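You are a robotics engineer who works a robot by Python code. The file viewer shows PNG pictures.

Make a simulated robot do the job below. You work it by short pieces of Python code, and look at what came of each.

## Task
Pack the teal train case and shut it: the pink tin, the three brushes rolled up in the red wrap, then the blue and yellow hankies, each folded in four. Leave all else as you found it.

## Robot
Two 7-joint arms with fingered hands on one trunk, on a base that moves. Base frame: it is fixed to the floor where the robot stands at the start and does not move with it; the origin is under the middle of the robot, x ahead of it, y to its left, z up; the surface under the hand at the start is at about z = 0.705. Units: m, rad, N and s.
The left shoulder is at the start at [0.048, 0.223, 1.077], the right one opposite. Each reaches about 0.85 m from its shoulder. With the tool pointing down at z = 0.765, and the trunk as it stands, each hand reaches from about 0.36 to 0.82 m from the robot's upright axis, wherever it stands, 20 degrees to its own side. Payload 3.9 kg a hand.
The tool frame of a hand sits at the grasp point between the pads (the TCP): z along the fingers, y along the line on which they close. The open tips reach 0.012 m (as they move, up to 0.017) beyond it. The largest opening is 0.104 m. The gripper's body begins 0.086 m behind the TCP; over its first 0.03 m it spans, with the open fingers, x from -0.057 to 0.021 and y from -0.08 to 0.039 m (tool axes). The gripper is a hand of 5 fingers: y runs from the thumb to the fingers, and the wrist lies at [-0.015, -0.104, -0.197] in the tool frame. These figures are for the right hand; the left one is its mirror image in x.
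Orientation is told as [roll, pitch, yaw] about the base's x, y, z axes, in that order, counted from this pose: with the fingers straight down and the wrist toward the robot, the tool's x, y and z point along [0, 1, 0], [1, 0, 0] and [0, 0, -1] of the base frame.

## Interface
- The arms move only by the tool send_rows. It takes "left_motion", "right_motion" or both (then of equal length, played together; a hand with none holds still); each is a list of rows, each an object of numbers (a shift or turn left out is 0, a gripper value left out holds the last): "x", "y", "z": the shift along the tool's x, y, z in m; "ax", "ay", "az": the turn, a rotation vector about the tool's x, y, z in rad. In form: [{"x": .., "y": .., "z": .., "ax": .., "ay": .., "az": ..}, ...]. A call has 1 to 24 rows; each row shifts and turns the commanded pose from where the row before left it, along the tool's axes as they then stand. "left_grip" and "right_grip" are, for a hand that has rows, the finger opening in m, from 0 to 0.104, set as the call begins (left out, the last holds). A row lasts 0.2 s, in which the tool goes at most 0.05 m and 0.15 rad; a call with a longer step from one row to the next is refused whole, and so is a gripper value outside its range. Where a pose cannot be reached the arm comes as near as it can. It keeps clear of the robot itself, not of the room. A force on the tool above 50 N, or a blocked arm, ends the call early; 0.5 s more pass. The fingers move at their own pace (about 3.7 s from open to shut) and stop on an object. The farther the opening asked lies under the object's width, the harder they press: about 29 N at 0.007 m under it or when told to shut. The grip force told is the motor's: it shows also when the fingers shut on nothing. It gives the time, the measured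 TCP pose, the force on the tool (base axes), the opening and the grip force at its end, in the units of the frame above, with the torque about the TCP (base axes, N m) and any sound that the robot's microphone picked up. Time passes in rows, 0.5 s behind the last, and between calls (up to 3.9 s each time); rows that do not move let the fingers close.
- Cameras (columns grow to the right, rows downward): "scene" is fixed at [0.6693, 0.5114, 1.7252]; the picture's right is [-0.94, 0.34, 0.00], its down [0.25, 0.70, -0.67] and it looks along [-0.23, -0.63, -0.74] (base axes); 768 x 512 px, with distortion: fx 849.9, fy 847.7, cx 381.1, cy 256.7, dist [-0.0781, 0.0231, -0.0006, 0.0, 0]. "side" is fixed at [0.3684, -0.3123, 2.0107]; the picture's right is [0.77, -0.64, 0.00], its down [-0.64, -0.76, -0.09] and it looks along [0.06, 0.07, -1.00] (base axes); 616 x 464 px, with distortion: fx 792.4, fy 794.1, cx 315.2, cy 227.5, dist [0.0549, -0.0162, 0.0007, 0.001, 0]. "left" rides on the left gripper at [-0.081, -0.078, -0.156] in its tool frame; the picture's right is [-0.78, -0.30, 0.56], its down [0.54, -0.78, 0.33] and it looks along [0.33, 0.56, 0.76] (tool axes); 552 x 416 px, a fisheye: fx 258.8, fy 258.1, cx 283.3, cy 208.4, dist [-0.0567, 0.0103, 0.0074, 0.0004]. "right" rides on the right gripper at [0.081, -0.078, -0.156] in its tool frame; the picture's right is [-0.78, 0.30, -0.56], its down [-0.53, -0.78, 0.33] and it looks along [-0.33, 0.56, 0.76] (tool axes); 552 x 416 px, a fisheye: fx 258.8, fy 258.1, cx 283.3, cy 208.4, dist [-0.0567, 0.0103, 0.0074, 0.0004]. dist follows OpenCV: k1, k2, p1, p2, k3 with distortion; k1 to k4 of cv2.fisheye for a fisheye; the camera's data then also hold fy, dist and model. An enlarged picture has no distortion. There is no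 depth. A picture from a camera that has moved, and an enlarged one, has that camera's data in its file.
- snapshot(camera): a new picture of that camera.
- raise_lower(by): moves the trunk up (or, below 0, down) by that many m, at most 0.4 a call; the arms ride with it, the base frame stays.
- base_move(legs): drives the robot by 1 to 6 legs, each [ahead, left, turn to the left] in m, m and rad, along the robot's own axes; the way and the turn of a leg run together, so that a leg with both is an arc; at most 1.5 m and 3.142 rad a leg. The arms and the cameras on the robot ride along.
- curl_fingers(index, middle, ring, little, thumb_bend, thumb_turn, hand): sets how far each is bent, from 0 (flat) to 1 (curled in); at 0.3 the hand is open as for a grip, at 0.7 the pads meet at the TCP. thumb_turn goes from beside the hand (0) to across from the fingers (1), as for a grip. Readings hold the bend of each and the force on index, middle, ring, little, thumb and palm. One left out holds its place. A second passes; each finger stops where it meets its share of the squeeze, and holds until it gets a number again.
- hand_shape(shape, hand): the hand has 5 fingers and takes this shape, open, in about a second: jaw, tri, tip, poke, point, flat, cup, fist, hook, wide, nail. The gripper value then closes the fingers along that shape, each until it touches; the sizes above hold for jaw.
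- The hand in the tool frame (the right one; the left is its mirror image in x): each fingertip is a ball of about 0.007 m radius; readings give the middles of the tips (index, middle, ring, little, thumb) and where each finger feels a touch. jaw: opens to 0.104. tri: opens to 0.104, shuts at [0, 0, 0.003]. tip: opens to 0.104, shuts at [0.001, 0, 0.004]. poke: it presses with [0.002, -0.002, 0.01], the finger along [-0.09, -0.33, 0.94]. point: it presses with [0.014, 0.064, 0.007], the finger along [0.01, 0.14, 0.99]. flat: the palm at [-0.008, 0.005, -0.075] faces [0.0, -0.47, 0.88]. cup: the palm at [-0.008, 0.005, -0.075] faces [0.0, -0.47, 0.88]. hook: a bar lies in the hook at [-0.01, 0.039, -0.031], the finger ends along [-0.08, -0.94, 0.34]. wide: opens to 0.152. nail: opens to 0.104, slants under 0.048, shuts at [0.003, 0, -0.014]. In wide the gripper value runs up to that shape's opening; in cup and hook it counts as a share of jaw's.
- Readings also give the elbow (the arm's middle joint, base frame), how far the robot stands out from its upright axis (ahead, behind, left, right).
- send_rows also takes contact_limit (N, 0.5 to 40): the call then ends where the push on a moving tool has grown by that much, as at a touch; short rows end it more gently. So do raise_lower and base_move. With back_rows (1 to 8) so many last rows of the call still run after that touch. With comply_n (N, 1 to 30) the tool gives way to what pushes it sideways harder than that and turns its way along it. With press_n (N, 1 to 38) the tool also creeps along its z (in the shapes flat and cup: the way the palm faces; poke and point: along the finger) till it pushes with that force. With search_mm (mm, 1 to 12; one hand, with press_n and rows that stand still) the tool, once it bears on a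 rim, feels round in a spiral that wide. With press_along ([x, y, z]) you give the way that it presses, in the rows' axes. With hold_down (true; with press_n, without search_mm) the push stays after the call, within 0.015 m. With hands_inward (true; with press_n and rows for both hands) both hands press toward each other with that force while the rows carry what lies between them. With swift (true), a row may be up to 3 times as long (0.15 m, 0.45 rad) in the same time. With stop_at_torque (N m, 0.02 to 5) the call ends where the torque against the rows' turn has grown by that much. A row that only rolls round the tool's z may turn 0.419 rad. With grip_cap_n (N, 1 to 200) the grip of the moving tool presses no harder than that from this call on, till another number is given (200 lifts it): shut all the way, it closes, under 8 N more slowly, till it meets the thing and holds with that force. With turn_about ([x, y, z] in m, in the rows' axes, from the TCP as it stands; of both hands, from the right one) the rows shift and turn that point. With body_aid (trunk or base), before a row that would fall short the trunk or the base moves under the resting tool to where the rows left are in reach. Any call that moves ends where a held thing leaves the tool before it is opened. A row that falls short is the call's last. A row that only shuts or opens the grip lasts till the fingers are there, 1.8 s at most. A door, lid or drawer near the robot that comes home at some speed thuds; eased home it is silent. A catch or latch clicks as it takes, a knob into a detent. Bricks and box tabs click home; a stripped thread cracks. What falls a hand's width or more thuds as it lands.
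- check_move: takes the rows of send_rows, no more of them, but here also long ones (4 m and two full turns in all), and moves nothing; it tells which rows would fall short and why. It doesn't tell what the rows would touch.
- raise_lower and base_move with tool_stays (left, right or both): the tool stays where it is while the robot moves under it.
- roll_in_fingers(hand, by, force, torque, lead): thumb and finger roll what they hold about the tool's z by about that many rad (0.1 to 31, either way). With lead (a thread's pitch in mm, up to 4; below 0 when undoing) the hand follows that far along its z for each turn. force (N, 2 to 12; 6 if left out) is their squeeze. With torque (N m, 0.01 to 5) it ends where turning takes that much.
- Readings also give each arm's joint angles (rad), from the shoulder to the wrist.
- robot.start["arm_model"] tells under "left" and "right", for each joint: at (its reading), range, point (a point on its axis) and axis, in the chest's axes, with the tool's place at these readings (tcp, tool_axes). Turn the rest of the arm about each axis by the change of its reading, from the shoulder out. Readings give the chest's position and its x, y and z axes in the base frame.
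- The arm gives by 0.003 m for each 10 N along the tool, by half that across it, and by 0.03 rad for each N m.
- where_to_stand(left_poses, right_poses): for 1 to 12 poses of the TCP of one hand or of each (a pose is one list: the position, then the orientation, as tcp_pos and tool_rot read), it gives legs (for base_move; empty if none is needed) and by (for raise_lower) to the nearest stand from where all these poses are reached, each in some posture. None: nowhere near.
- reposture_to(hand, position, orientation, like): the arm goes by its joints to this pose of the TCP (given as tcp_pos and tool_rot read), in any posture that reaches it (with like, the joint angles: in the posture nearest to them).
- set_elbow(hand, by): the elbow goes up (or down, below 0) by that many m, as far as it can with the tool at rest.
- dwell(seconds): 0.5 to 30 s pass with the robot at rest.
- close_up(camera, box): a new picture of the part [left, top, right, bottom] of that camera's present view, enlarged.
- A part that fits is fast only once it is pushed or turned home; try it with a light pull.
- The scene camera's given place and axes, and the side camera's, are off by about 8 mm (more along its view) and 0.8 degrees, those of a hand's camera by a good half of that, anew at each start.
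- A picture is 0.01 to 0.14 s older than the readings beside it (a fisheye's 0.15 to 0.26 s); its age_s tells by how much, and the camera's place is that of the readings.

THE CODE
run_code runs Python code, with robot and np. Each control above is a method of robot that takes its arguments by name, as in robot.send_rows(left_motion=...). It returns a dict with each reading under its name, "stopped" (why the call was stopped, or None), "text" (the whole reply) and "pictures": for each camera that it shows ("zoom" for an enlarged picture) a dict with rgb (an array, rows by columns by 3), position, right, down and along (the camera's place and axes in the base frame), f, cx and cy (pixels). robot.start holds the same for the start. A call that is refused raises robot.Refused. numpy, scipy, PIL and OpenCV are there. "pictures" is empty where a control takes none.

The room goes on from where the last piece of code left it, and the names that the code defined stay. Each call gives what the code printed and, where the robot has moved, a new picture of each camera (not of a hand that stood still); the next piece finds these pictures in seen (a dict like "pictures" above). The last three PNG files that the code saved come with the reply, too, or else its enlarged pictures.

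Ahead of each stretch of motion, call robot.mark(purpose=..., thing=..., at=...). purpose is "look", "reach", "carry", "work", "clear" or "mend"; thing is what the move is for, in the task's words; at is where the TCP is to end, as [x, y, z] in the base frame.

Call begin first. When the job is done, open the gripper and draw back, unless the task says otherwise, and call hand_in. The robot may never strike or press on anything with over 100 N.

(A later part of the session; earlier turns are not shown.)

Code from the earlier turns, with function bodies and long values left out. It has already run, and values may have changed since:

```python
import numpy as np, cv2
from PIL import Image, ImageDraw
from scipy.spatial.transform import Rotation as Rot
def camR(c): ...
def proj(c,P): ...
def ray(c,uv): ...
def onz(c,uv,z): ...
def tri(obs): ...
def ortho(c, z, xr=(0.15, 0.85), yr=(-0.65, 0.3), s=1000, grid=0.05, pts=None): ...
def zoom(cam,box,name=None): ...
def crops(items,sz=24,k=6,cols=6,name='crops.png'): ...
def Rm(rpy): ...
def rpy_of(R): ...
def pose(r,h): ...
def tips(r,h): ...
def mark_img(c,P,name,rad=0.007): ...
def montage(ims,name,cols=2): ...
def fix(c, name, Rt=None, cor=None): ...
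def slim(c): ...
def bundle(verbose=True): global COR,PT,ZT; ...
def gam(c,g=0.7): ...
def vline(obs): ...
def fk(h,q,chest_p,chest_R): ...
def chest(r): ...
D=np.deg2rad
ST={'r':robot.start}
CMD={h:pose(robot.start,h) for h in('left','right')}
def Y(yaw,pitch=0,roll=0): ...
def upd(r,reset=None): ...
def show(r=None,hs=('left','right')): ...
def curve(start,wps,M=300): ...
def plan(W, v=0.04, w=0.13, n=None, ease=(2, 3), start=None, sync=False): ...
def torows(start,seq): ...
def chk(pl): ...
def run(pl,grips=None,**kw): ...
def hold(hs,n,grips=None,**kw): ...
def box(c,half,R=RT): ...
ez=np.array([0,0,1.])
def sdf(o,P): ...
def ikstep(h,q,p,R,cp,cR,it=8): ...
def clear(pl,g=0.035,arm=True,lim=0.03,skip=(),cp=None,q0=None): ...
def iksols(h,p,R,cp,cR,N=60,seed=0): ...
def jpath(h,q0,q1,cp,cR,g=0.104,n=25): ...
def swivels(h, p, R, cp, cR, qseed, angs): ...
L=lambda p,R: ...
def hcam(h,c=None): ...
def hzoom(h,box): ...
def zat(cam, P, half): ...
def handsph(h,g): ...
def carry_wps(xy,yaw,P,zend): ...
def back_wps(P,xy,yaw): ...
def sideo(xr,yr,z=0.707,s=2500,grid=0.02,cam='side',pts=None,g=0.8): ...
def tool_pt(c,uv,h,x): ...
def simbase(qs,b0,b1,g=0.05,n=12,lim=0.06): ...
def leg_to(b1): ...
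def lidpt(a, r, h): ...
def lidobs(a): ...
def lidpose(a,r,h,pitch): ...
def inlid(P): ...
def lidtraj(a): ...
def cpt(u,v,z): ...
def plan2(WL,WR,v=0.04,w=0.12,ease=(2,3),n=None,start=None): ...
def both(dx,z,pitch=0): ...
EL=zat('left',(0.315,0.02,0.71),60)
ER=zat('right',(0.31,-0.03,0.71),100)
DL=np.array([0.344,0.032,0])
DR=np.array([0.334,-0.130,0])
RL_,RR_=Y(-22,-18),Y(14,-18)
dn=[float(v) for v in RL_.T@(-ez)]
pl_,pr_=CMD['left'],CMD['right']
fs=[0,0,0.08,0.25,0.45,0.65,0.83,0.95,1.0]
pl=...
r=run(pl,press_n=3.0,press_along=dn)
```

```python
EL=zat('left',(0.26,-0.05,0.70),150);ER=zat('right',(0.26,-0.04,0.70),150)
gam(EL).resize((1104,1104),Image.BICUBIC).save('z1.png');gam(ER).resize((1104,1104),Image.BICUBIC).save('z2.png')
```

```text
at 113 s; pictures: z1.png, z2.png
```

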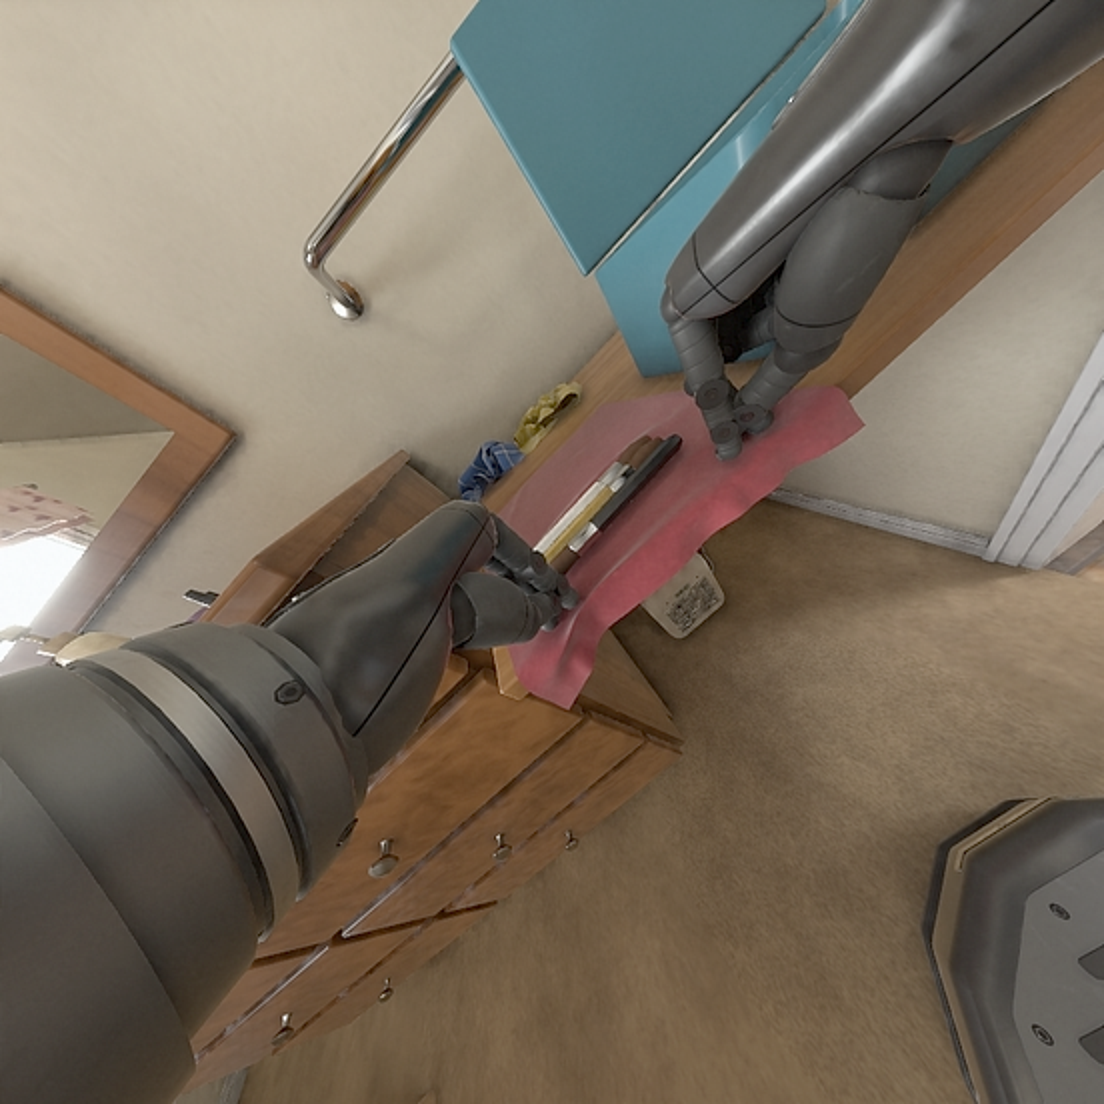

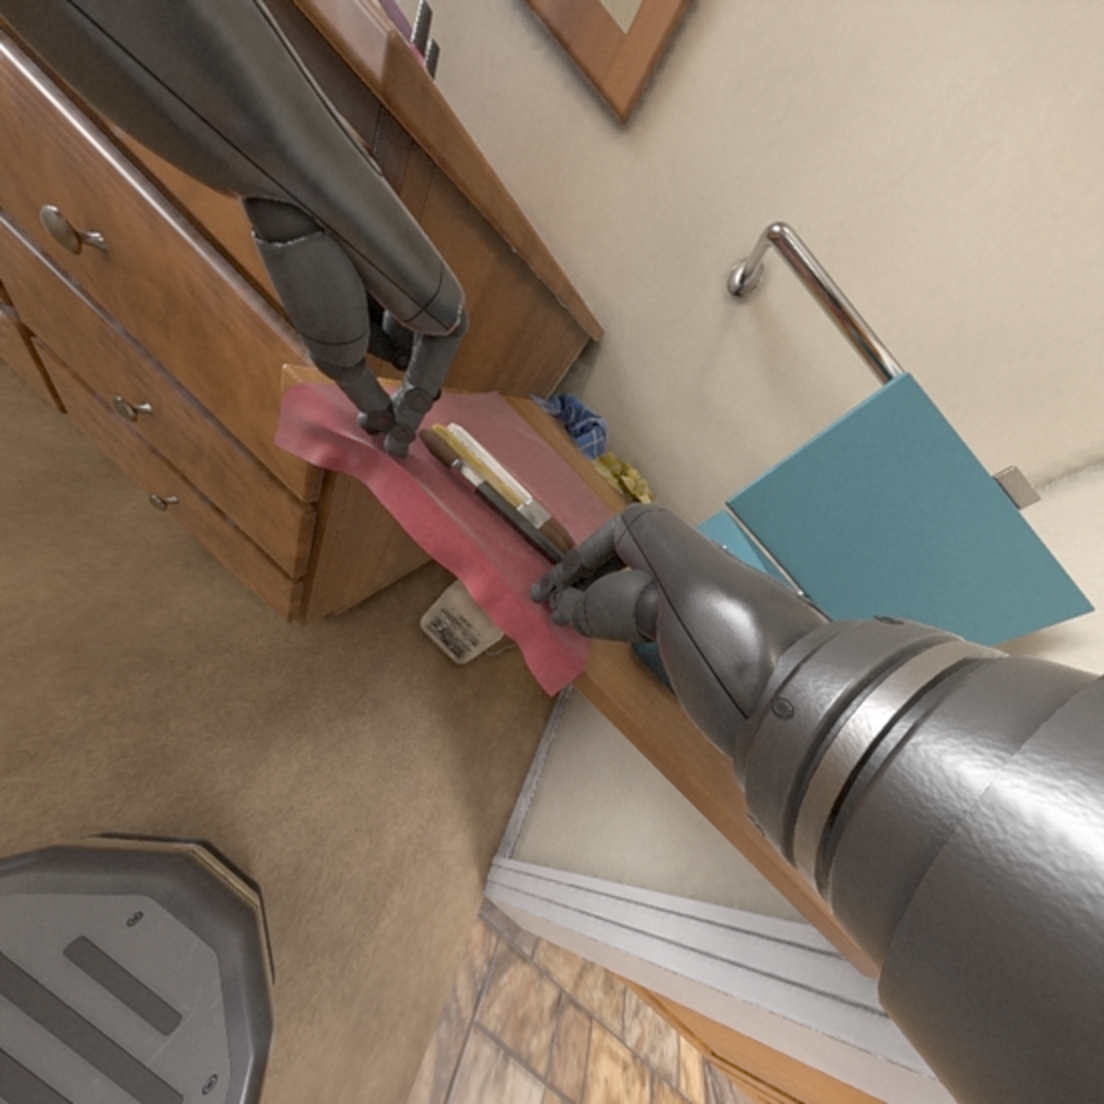

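```python
eL=np.array([(571,710),(590,670),(598,640),(612,624),(640,603),(675,573),(710,537),(740,516),(783,483),(789,468),(830,449),(865,425)])/2
eR=np.array([(275,443),(305,460),(332,472),(356,476),(372,492),(410,535),(460,578),(475,603),(505,634),(520,646),(529,669),(552,696)])/2
def curve_tri(c1,e1,c2,e2):
    t=np.linspace(0,len(e2)-1,300);E2=np.c_[np.interp(t,range(len(e2)),e2[:,0]),np.interp(t,range(len(e2)),e2[:,1])];out=[]
    for uv in e1:
        rs=[tri([(c1,uv),(c2,u)]) for u in E2];i=int(np.argmin([x[1][0] for x in rs]));out.append(np.r_[rs[i][0],rs[i][1][0]])
    return np.array(out)
E=curve_tri(EL,eL,ER,eR)
edge_x=lambda y:0.2801+(y-0.1064)*(0.2801-0.2263)/(0.1064+0.5448)
print(np.c_[E,edge_x(E[:,1])-E[:,0]])
print('table corner top',tri([(EL,(250,345)),(ER,(142,182))]),'bottom',tri([(EL,(259,350)),(ER,(141,195))]))
```

```text
[[ 0.2551  0.0799  0.6681  0.0011  0.0228]
 [ 0.2594  0.0504  0.6758  0.      0.016 ]
 [ 0.2648  0.0312  0.6847  0.0001  0.0091]
 [ 0.2728  0.0174  0.6751  0.     -0.0001]
 [ 0.235  -0.0044  0.721   0.      0.036 ]
 [ 0.2482 -0.0335  0.6981  0.      0.0204]
 [ 0.2714 -0.0798  0.6641  0.     -0.0067]
 [ 0.2617 -0.0997  0.6699  0.      0.0014]
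 [ 0.223  -0.0897  0.7222  0.      0.0409]
 [ 0.2521 -0.1351  0.6811  0.0005  0.008 ]
 [ 0.1896 -0.0617  0.7714  0.      0.0766]
 [ 0.183  -0.0605  0.7796  0.      0.0834]]
table corner top (array([0.2765, 0.1022, 0.708 ]), array([0.0004, 0.0004])) bottom (array([0.2786, 0.106 , 0.6861]), array([0.0003, 0.0003]))
at 113 s; pictures: none, as the robot has not moved
```

```python
HL,HR=Y(-15,-70),Y(5,-70);yL,yR=0.05,-0.145;TH60=np.array([0,-0.0375,0.003])
def thumbpose(h,d,z):
    R,y=(HL,yL) if h=='left' else (HR,yR)
    return np.array([edge_x(y)+d,y,z])-R@TH60,R
a,b=CMD['left'][0],CMD['right'][0]
pl=plan2([(a+[-0.004,0,0.02],Y(-21,-22)),((0.235,0.05,0.735),Y(-18,-45)),thumbpose('left',-0.06,0.659)],[(b+[-0.004,0,0.02],Y(13,-22)),((0.22,-0.142,0.735),Y(9,-45)),thumbpose('right',-0.06,0.659)],v=0.03,w=0.13,ease=(2,2))
q=clear(pl,0.0,lim=0.02);r=chk(pl)
print([thumbpose(h,-0.06,0.659)[0] for h in('left','right')])
```

```text
left 9 rows {('table', 'tip'): (0.007, 0)} ('ikerr 0.000', 'elbow', array([-0.009,  0.357,  0.851]), 'q', array([ 0.48,  0.82, -1.63,  1.77, -1.65, -1.48,  2.24]))
right 9 rows {('table', 'tip'): (0.01, 0)} ('ikerr 0.000', 'elbow', array([ 0.021, -0.433,  0.826]), 'q', array([ 0.79,  0.4 , -2.05,  1.67, -1.34, -1.77,  2.04]))
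arm-arm 0.026 0
every row is in reach
left fingertips at the last pose, as now bent (base frame): [[0.225, 0.038, 0.692], [0.224, 0.058, 0.686], [0.171, 0.089, 0.711], [0.169, 0.101, 0.712], [0.226, 0.047, 0.698]]
right fingertips at the last pose, as now bent (base frame): [[0.212, -0.131, 0.692], [0.208, -0.154, 0.687], [0.148, -0.174, 0.711], [0.144, -0.186, 0.712], [0.21, -0.141, 0.701]]
[array([0.2251, 0.0474, 0.6953]), array([ 0.2093, -0.1441,  0.6953])]
at 115 s; pictures: scene, side
```

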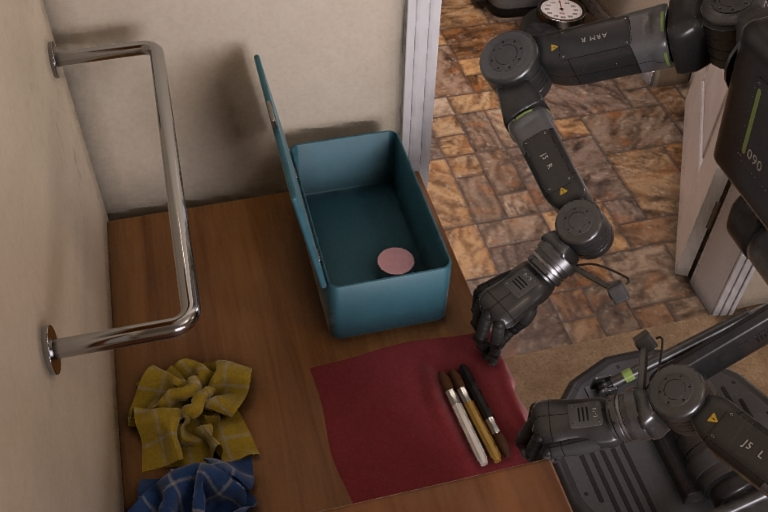

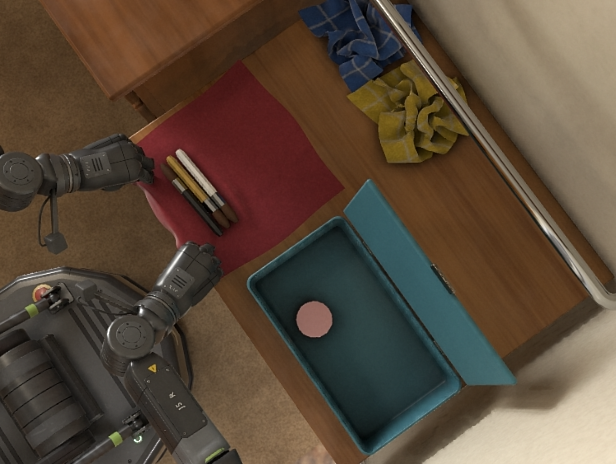

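```python
robot.mark(purpose='reach',thing='near edge of the red wrap',at=[0.27,-0.05,0.70])
r=run(pl,{'left':0.06,'right':0.06})
upd(robot.hand_shape(shape='jaw',hand='left'));r=upd(robot.hand_shape(shape='jaw',hand='right'));show()
EL=zat('left',(0.265,0.0,0.69),90);ER=zat('right',(0.255,-0.1,0.69),90)
gam(EL).resize((1104,1104),Image.BICUBIC).save('z1.png');gam(ER).resize((1104,1104),Image.BICUBIC).save('z2.png')
sideo((0.2,0.40),(-0.22,0.12),z=0.69,s=2800).save('b1.png')
```

```text
t 119.5 stopped None base [-0.175, -0.0796, -0.09] chest [-0.1681, -0.0816, 1.0812]
left [0.2246 0.0476 0.6934] [ -0.4 -69.9 -14.8] err [-0.5  0.2 -1.9] F [0.3, -0.5, 0.3] w 0.0978 g 0.1 ff [0.0, 0.0, 0.0, 0.1, 0.1, 0.0] elbow [-0.007, 0.355, 0.853] q [0.487, 0.824, -1.651, 1.768, -1.639, -1.485, 2.255]
right [ 0.2093 -0.1439  0.6934] [  0.6 -69.9   4.6] err [ 0.   0.2 -1.9] F [6.6, -2.0, 2.7] w 0.0975 g 0.0 ff [0.0, 0.1, 0.1, 0.1, 0.0, 0.1] elbow [0.005, -0.439, 0.818] q [0.731, 0.419, -1.976, 1.662, -1.386, -1.707, 2.033]
at 121 s; pictures: scene, right, left, side, z1.png, z2.png, b1.png
```

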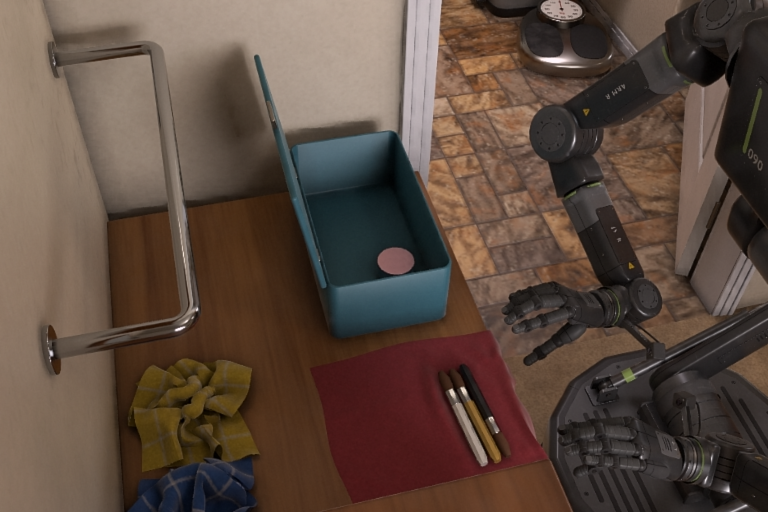

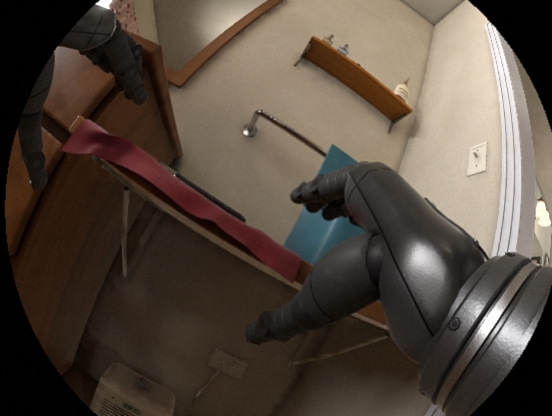

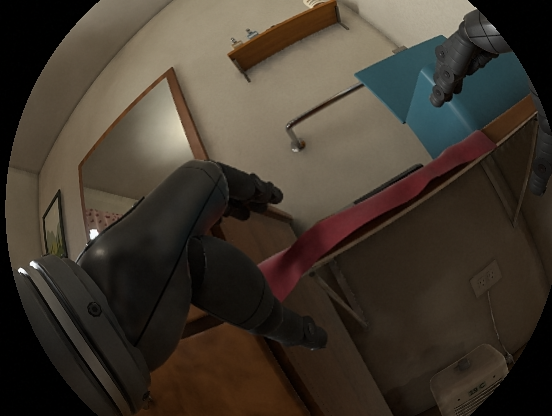

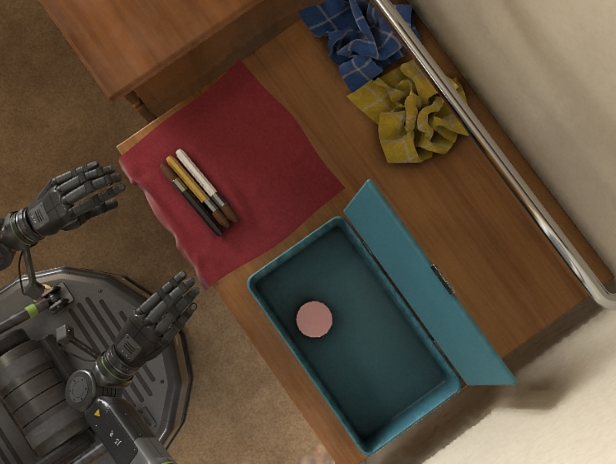

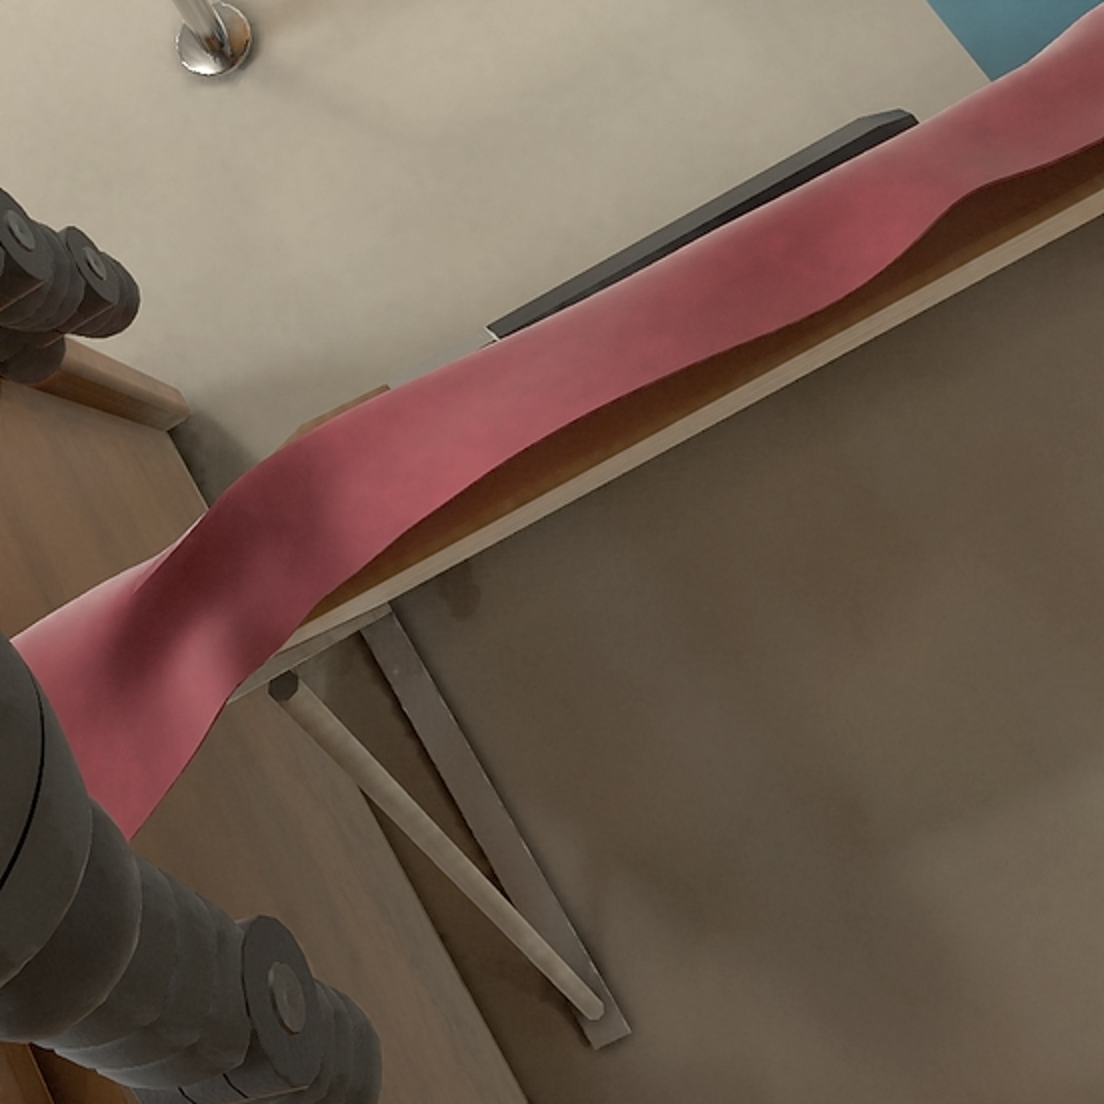

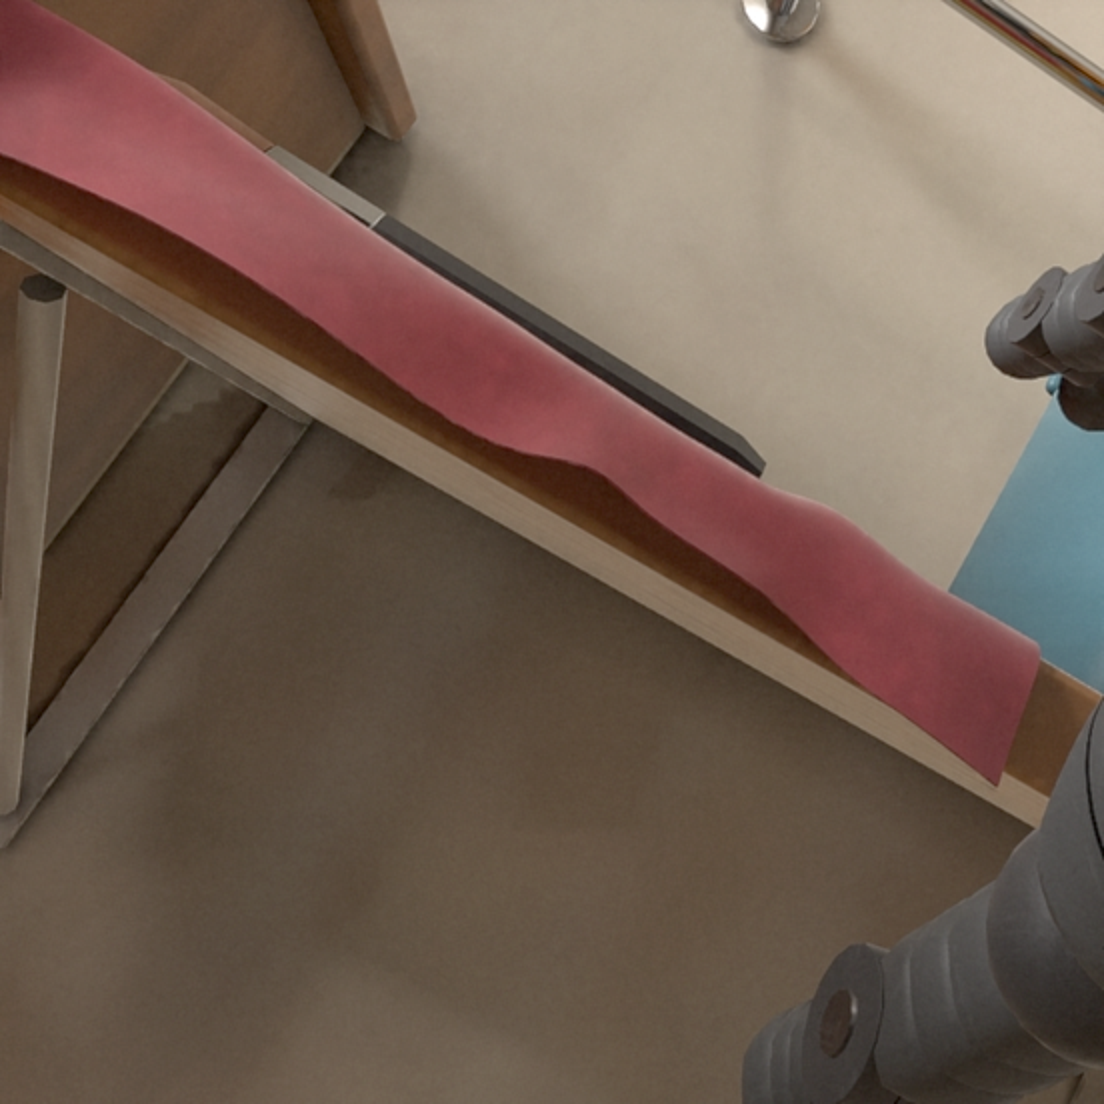

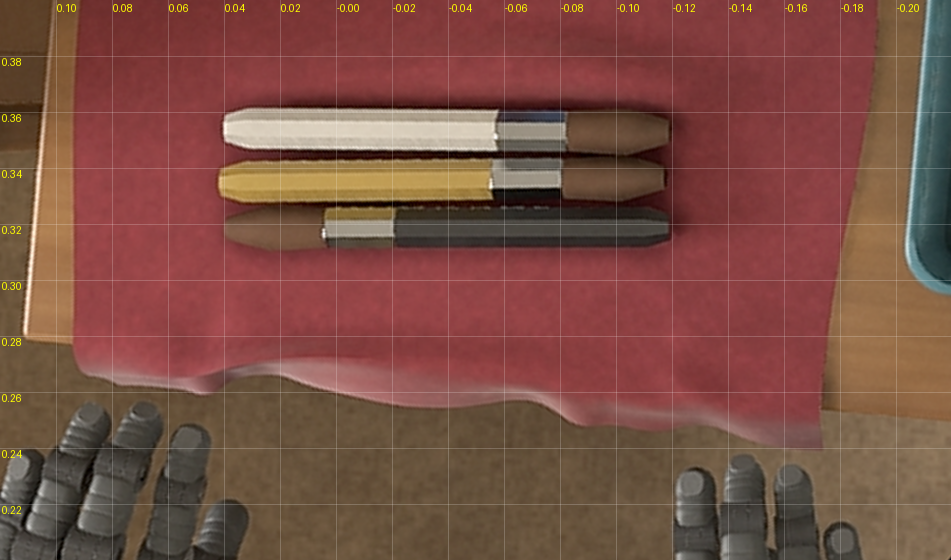

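```python
yL,yR=0.056,-0.150;TH60=np.array([0,-0.0325,0.003])
for h in('left','right'): CMD[h]=(pose(ST['r'],h)[0],CMD[h][1])
path=[(-0.053,0.664),(-0.045,0.665),(-0.036,0.666),(-0.027,0.667),(-0.018,0.667),(-0.011,0.668),(-0.006,0.669),(-0.003,0.670),(-0.003,0.673),(-0.005,0.677),(-0.009,0.681),(-0.0112,0.686),(-0.0115,0.692),(-0.0115,0.696)]
pl={h:[thumbpose(h,d,z) for d,z in path] for h in('left','right')}
r=run(pl,{'left':0.05,'right':0.05});show()
for h in('left','right'):
    t=tips(r,h)[4];print(h,t,t[0]-edge_x(t[1]),r.get(h+'_touch'))
montage([gam(zat('left',tips(r,'left')[4]+[0,0,0.015],60)),gam(zat('right',tips(r,'right')[4]+[0,0,0.015],60))],'m1.png')
sideo((0.2,0.40),(-0.22,0.12),z=0.70,s=2800).save('b1.png')
```

```text
t 125.8 stopped None base [-0.175, -0.0796, -0.09] chest [-0.1676, -0.0817, 1.0808]
left [0.2732 0.0545 0.7275] [ -0.4 -69.8 -14.7] err [ 0.8  0.6 -0.1] F [0.0, -0.4, 0.2] w 0.0503 g 0.0 ff [0.0, 0.1, 0.0, 0.1, 0.0, 0.0] elbow [0.011, 0.367, 0.875] q [0.586, 0.883, -1.604, 1.836, -1.55, -1.381, 2.25]
right [ 0.2561 -0.1495  0.7271] [  0.6 -69.9   4.6] err [ 0.4 -0.2 -0.5] F [6.8, -2.1, 2.3] w 0.0498 g 0.0 ff [0.0, 0.1, 0.1, 0.0, 0.0, 0.0] elbow [0.026, -0.452, 0.839] q [0.827, 0.456, -1.913, 1.73, -1.307, -1.616, 2.011]
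left [0.2651 0.0568 0.6953] -0.010914036010831907 None
right [ 0.2471 -0.1509  0.695 ] -0.011748979112210567 None
at 126 s; pictures: scene, right, left, side, m1.png, b1.png
```

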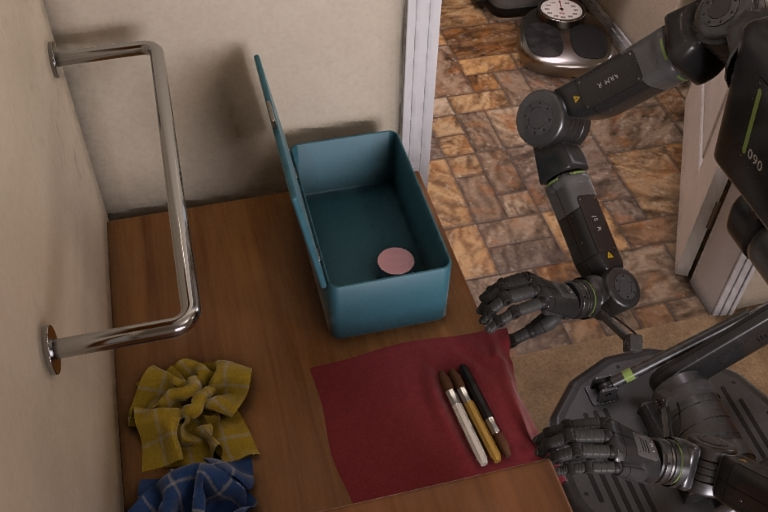

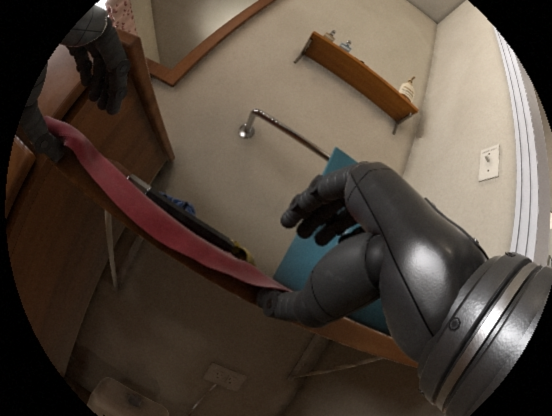

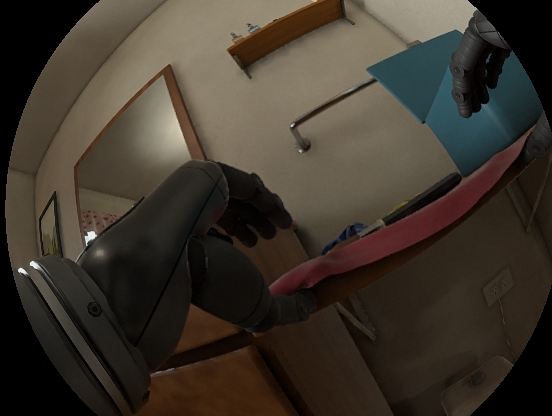

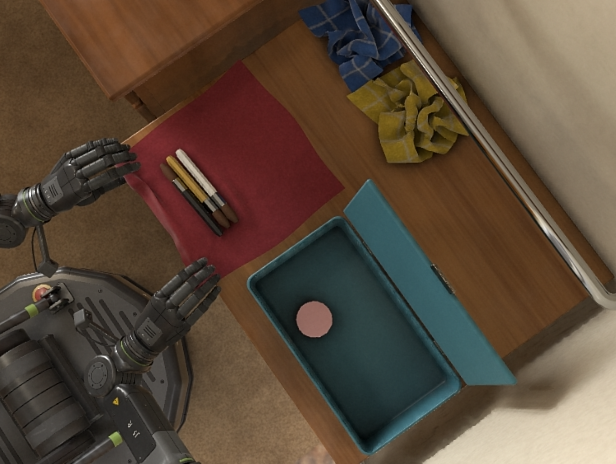

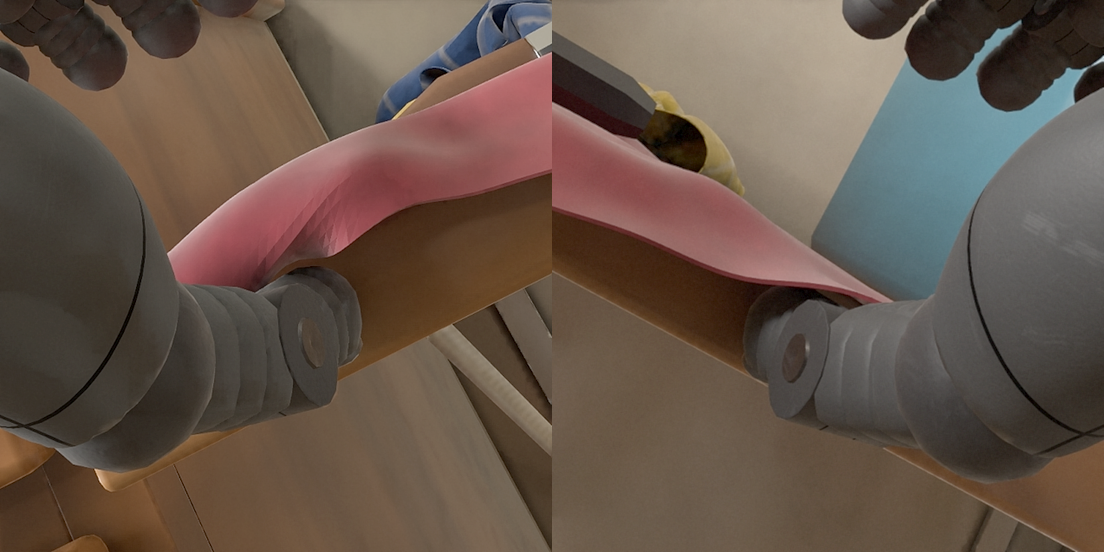

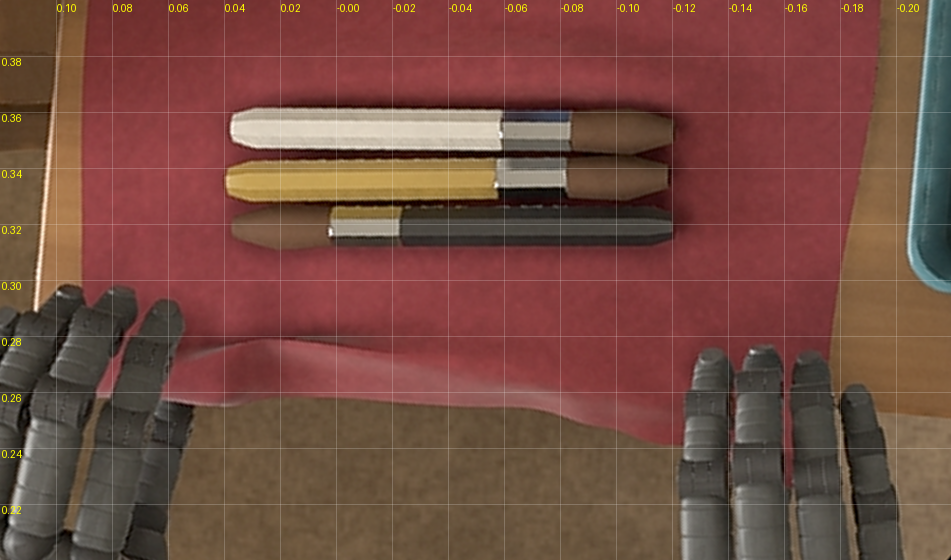

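```python
a,b=CMD['left'],CMD['right']
fs=np.clip(np.linspace(0,1.25,10),0,1)
pl={'left':[(a[0]+np.array([-0.001,0,-0.007])*f,a[1]) for f in fs],'right':[(b[0]+np.array([-0.005,0,-0.009])*f,b[1]) for f in fs]}
r=run(pl,{'left':0.0,'right':0.0},grip_cap_n=12);show();print(r['left_fingertips'],r['right_fingertips'])
montage([gam(zat('left',CMD['left'][0],60)),gam(zat('right',CMD['right'][0],60))],'m1.png')
sideo((0.2,0.40),(-0.22,0.12),z=0.715,s=2800).save('b1.png')
```

```text
t 131.0 stopped None base [-0.1751, -0.0796, -0.09] chest [-0.168, -0.0817, 1.0808]
left [0.2714 0.0546 0.7206] [ -0.4 -69.8 -14.8] err [-0.   0.7  0. ] F [-0.2, -0.3, 1.2] w 0.0 g 5.3 ff [0.0, 0.1, 0.1, 0.1, 1.2, 0.0] elbow [0.01, 0.364, 0.872] q [0.578, 0.873, -1.607, 1.812, -1.56, -1.388, 2.265]
right [ 0.2506 -0.1492  0.7196] [  0.7 -70.2   4.4] err [-0.1  0.1  1. ] F [7.4, -2.4, 6.0] w 0.0 g 12.0 ff [0.0, 0.0, 0.1, 0.0, 3.6, 0.1] elbow [0.022, -0.449, 0.834] q [0.806, 0.447, -1.916, 1.703, -1.328, -1.627, 2.025]
[[-0.0067, 0.0044, 0.0046], [0.0121, -0.0002, 0.0028], [0.0263, -0.001, -0.0001], [0.0429, 0.0025, -0.0124], [-0.0005, -0.0066, 0.004]] [[0.0071, 0.0043, 0.0034], [-0.0098, -0.0003, 0.0035], [-0.0265, 0.0008, 0.0013], [-0.0421, 0.0011, -0.0116], [0.0004, -0.0072, 0.0036]]
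at 131 s; pictures: scene, right, left, side, m1.png, b1.png
```

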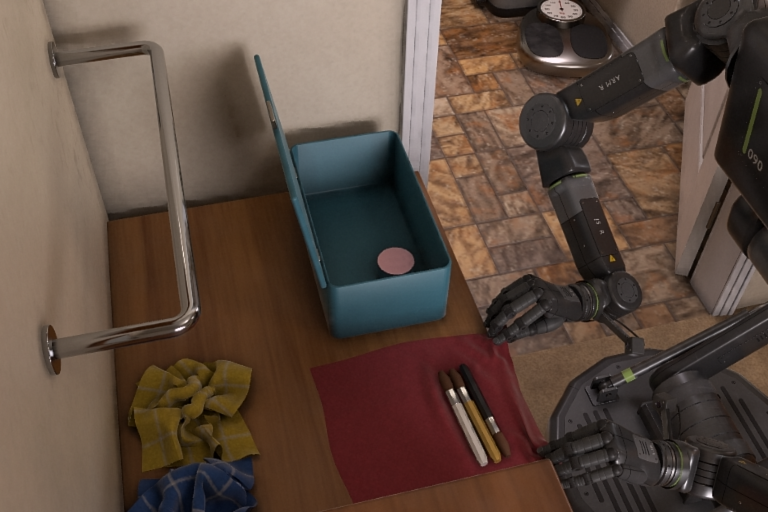

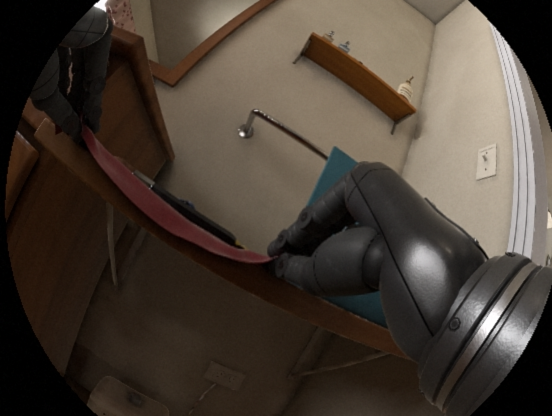

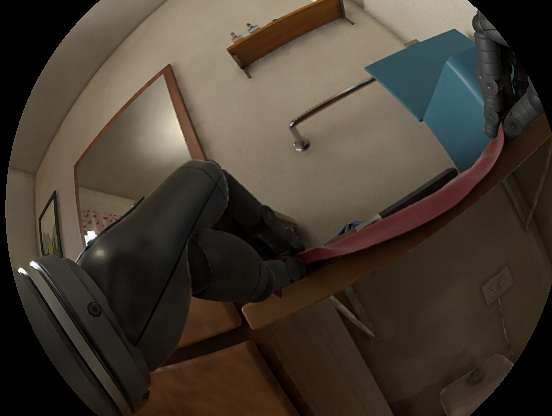

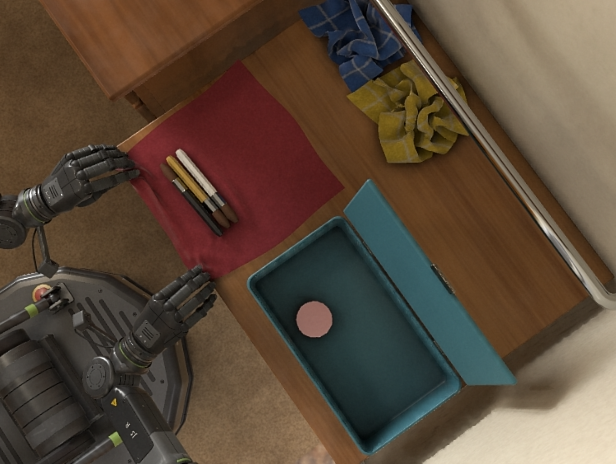

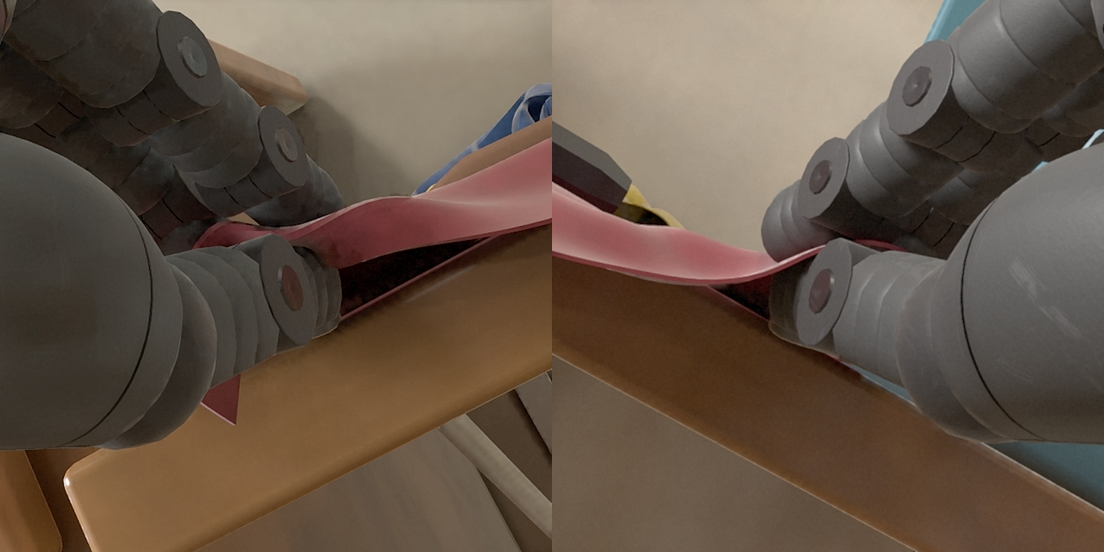

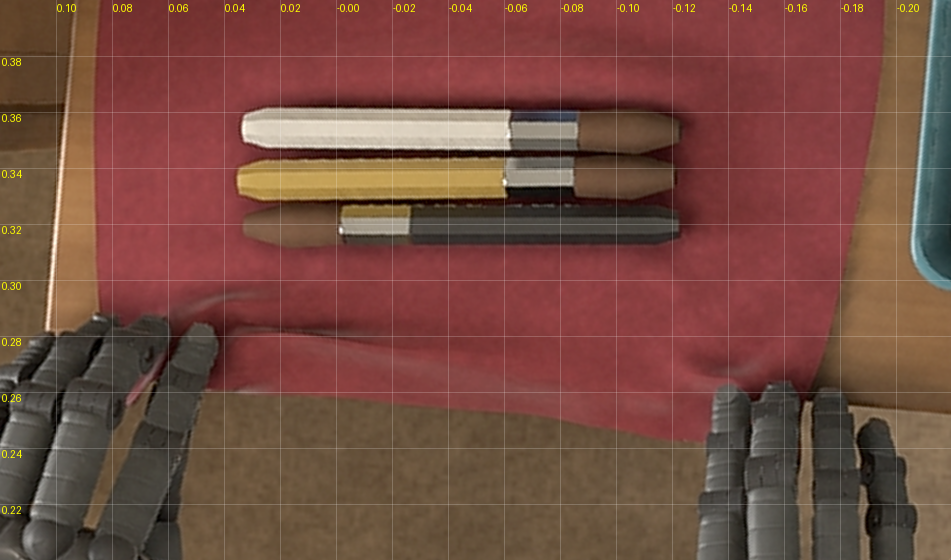

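```python
def QY(yaw,pitch): return Rot.from_euler('y',D(pitch)).as_matrix()@Y(yaw)
robot.mark(purpose='work',thing='red wrap',at=[0.36,-0.05,0.745])
WL=[((0.277,0.054,0.74),Y(-15,-62)),((0.305,0.048,0.765),Y(-17,-35))]
WR=[((0.262,-0.148,0.74),Y(6,-62)),((0.30,-0.143,0.768),Y(11,-35))]
WL2=[((0.335,0.043,0.764),Y(-19,-10)),((0.356,0.040,0.746),QY(-20,10))];WR2=[((0.335,-0.140,0.765),Y(14,-10)),((0.357,-0.138,0.746),QY(16,10))]
plA=plan2(WL+WL2,WR+WR2,v=0.015,w=0.12);clear(plA,0.0,skip=('table',),lim=0.025);r=chk(plA)
pl=plan2(WL,WR,v=0.015,w=0.12,ease=(2,2))
r=run(pl);show();print(r['left_fingertips'],r['right_fingertips'])
montage([gam(zat('left',CMD['left'][0],110)),gam(zat('right',CMD['right'][0],110))],'m1.png')
sideo((0.22,0.56),(-0.22,0.12),z=0.715,s=2500).save('b1.png')
```

```text
left 15 rows {('chest', 'pip'): (0.011, 6), ('chest', 'palm'): (0.003, 11), ('chest', 'flange'): (0.012, 14)} ('ikerr 0.000', 'elbow', array([0.139, 0.343, 1.006]), 'q', array([ 1.41,  0.82, -1.55,  1.78,  1.01, -1.04,  0.85]))
right 15 rows {('cF', 'pip'): (0.013, 5), ('cL', 'pip'): (0.013, 5), ('cF', 'palm'): (0.013, 7), ('cL', 'palm'): (0.013, 7)} ('ikerr 0.000', 'elbow', array([ 0.142, -0.438,  1.003]), 'q', array([ 1.47,  0.39, -1.62,  1.55,  1.  , -1.09,  0.94]))
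arm-arm 0.012 14
every row is in reach
left fingertips at the last pose, as now bent (base frame): [[0.356, 0.033, 0.742], [0.359, 0.051, 0.741], [0.364, 0.066, 0.744], [0.374, 0.08, 0.755], [0.347, 0.042, 0.743]]
right fingertips at the last pose, as now bent (base frame): [[0.357, -0.13, 0.742], [0.359, -0.147, 0.742], [0.364, -0.164, 0.744], [0.371, -0.178, 0.756], [0.349, -0.14, 0.744]]
t 134.1 stopped None base [-0.175, -0.0796, -0.09] chest [-0.167, -0.0817, 1.0807]
left [0.3044 0.0489 0.7652] [ -0.1 -34.9 -16.9] err [-0.6  0.9  0.2] F [0.1, -0.2, -0.1] w 0.0 g 5.5 ff [0.0, 0.0, 0.1, 0.1, 0.1, 0.0] elbow [0.038, 0.401, 0.949] q [0.885, 1.068, -1.482, 2.255, -0.482, -1.011, 1.648]
right [ 0.3003 -0.143   0.7679] [  0.3 -35.   10.8] err [ 0.3  0.  -0.1] F [2.9, -0.9, 0.9] w 0.0 g 5.4 ff [0.1, 0.0, 0.1, 0.1, 0.0, 0.0] elbow [0.073, -0.493, 0.921] q [1.138, 0.583, -1.716, 2.107, -0.356, -1.292, 1.621]
[[-0.0069, 0.0041, 0.0053], [0.0121, -0.0002, 0.0028], [0.0263, -0.001, -0.0001], [0.0429, 0.0025, -0.0124], [-0.0012, -0.0087, 0.0038]] [[0.0071, 0.0043, 0.0034], [-0.0121, -0.0002, 0.0039], [-0.0265, 0.0008, 0.0013], [-0.0421, 0.0011, -0.0116], [0.0004, -0.0072, 0.0036]]
at 134 s; pictures: scene, right, left, side, m1.png, b1.png
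```

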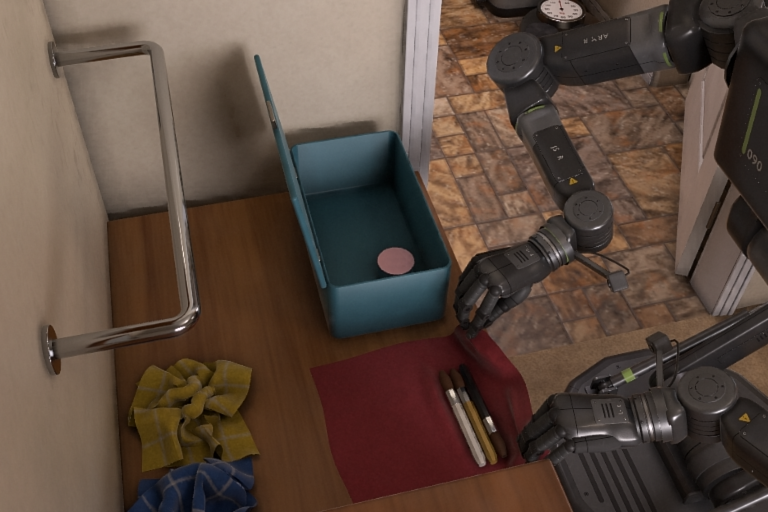

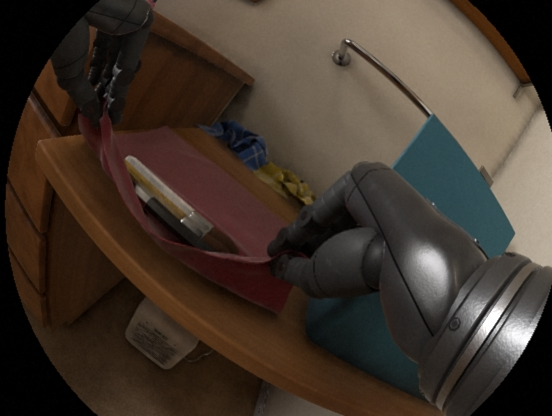

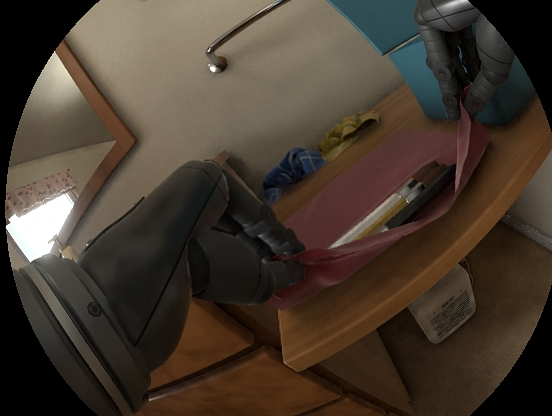

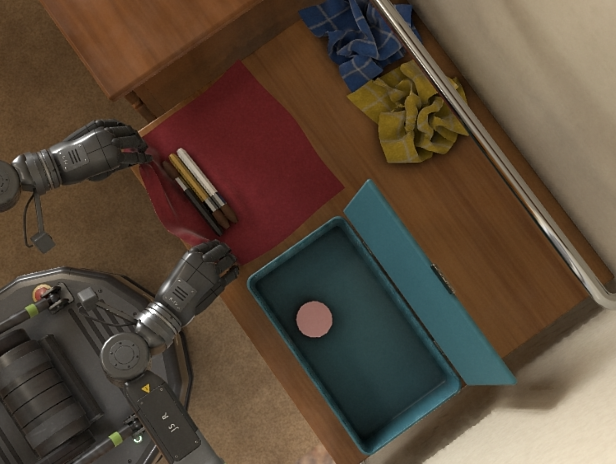

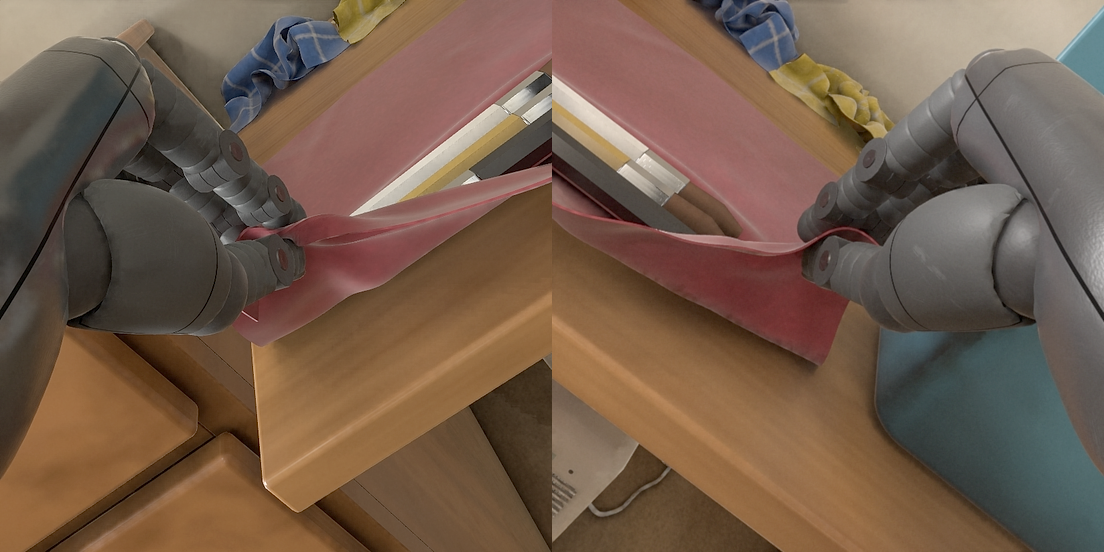

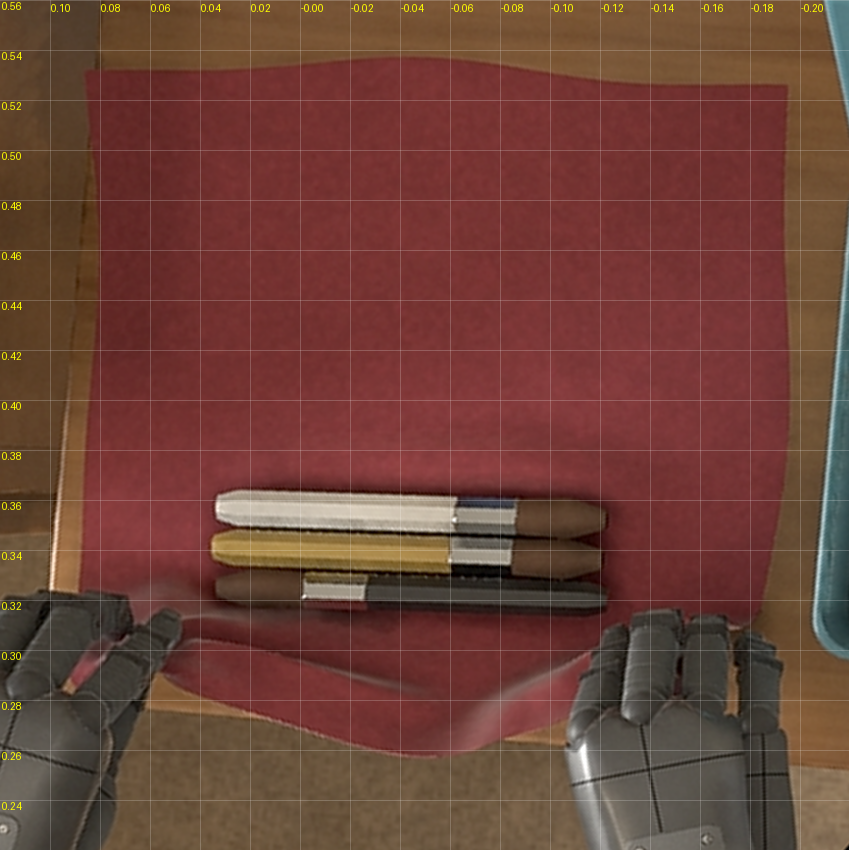

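```python
cr=hcam('right');Zr=zat('right',(0.45,0.12,0.78),95);Zl=zat('left',(0.34,0.13,0.62),80)
gam(Zr,0.55).resize((1104,1104),Image.BICUBIC).save('z1.png')
im=mark_img(Zr,[(0.331,0.114,0.861),(0.798,0.071,0.861),(0.331,0.114,0.705),(0.798,0.071,0.705),(0.565,0.093,0.861),(0.565,0.093,0.705)],None,rad=0.003);im.resize((1104,1104),Image.BICUBIC).save('z1.png')
zs_=zat('side',(0.40,0.12,0.78),70);gam(zs_,0.55).save('z2.png')
ortho(zs_,0.705,xr=(0.28,0.5),yr=(0.04,0.24),s=3000,grid=0.02).save('b1.png')
```

```text
at 134 s; pictures: z1.png, z2.png, b1.png
```

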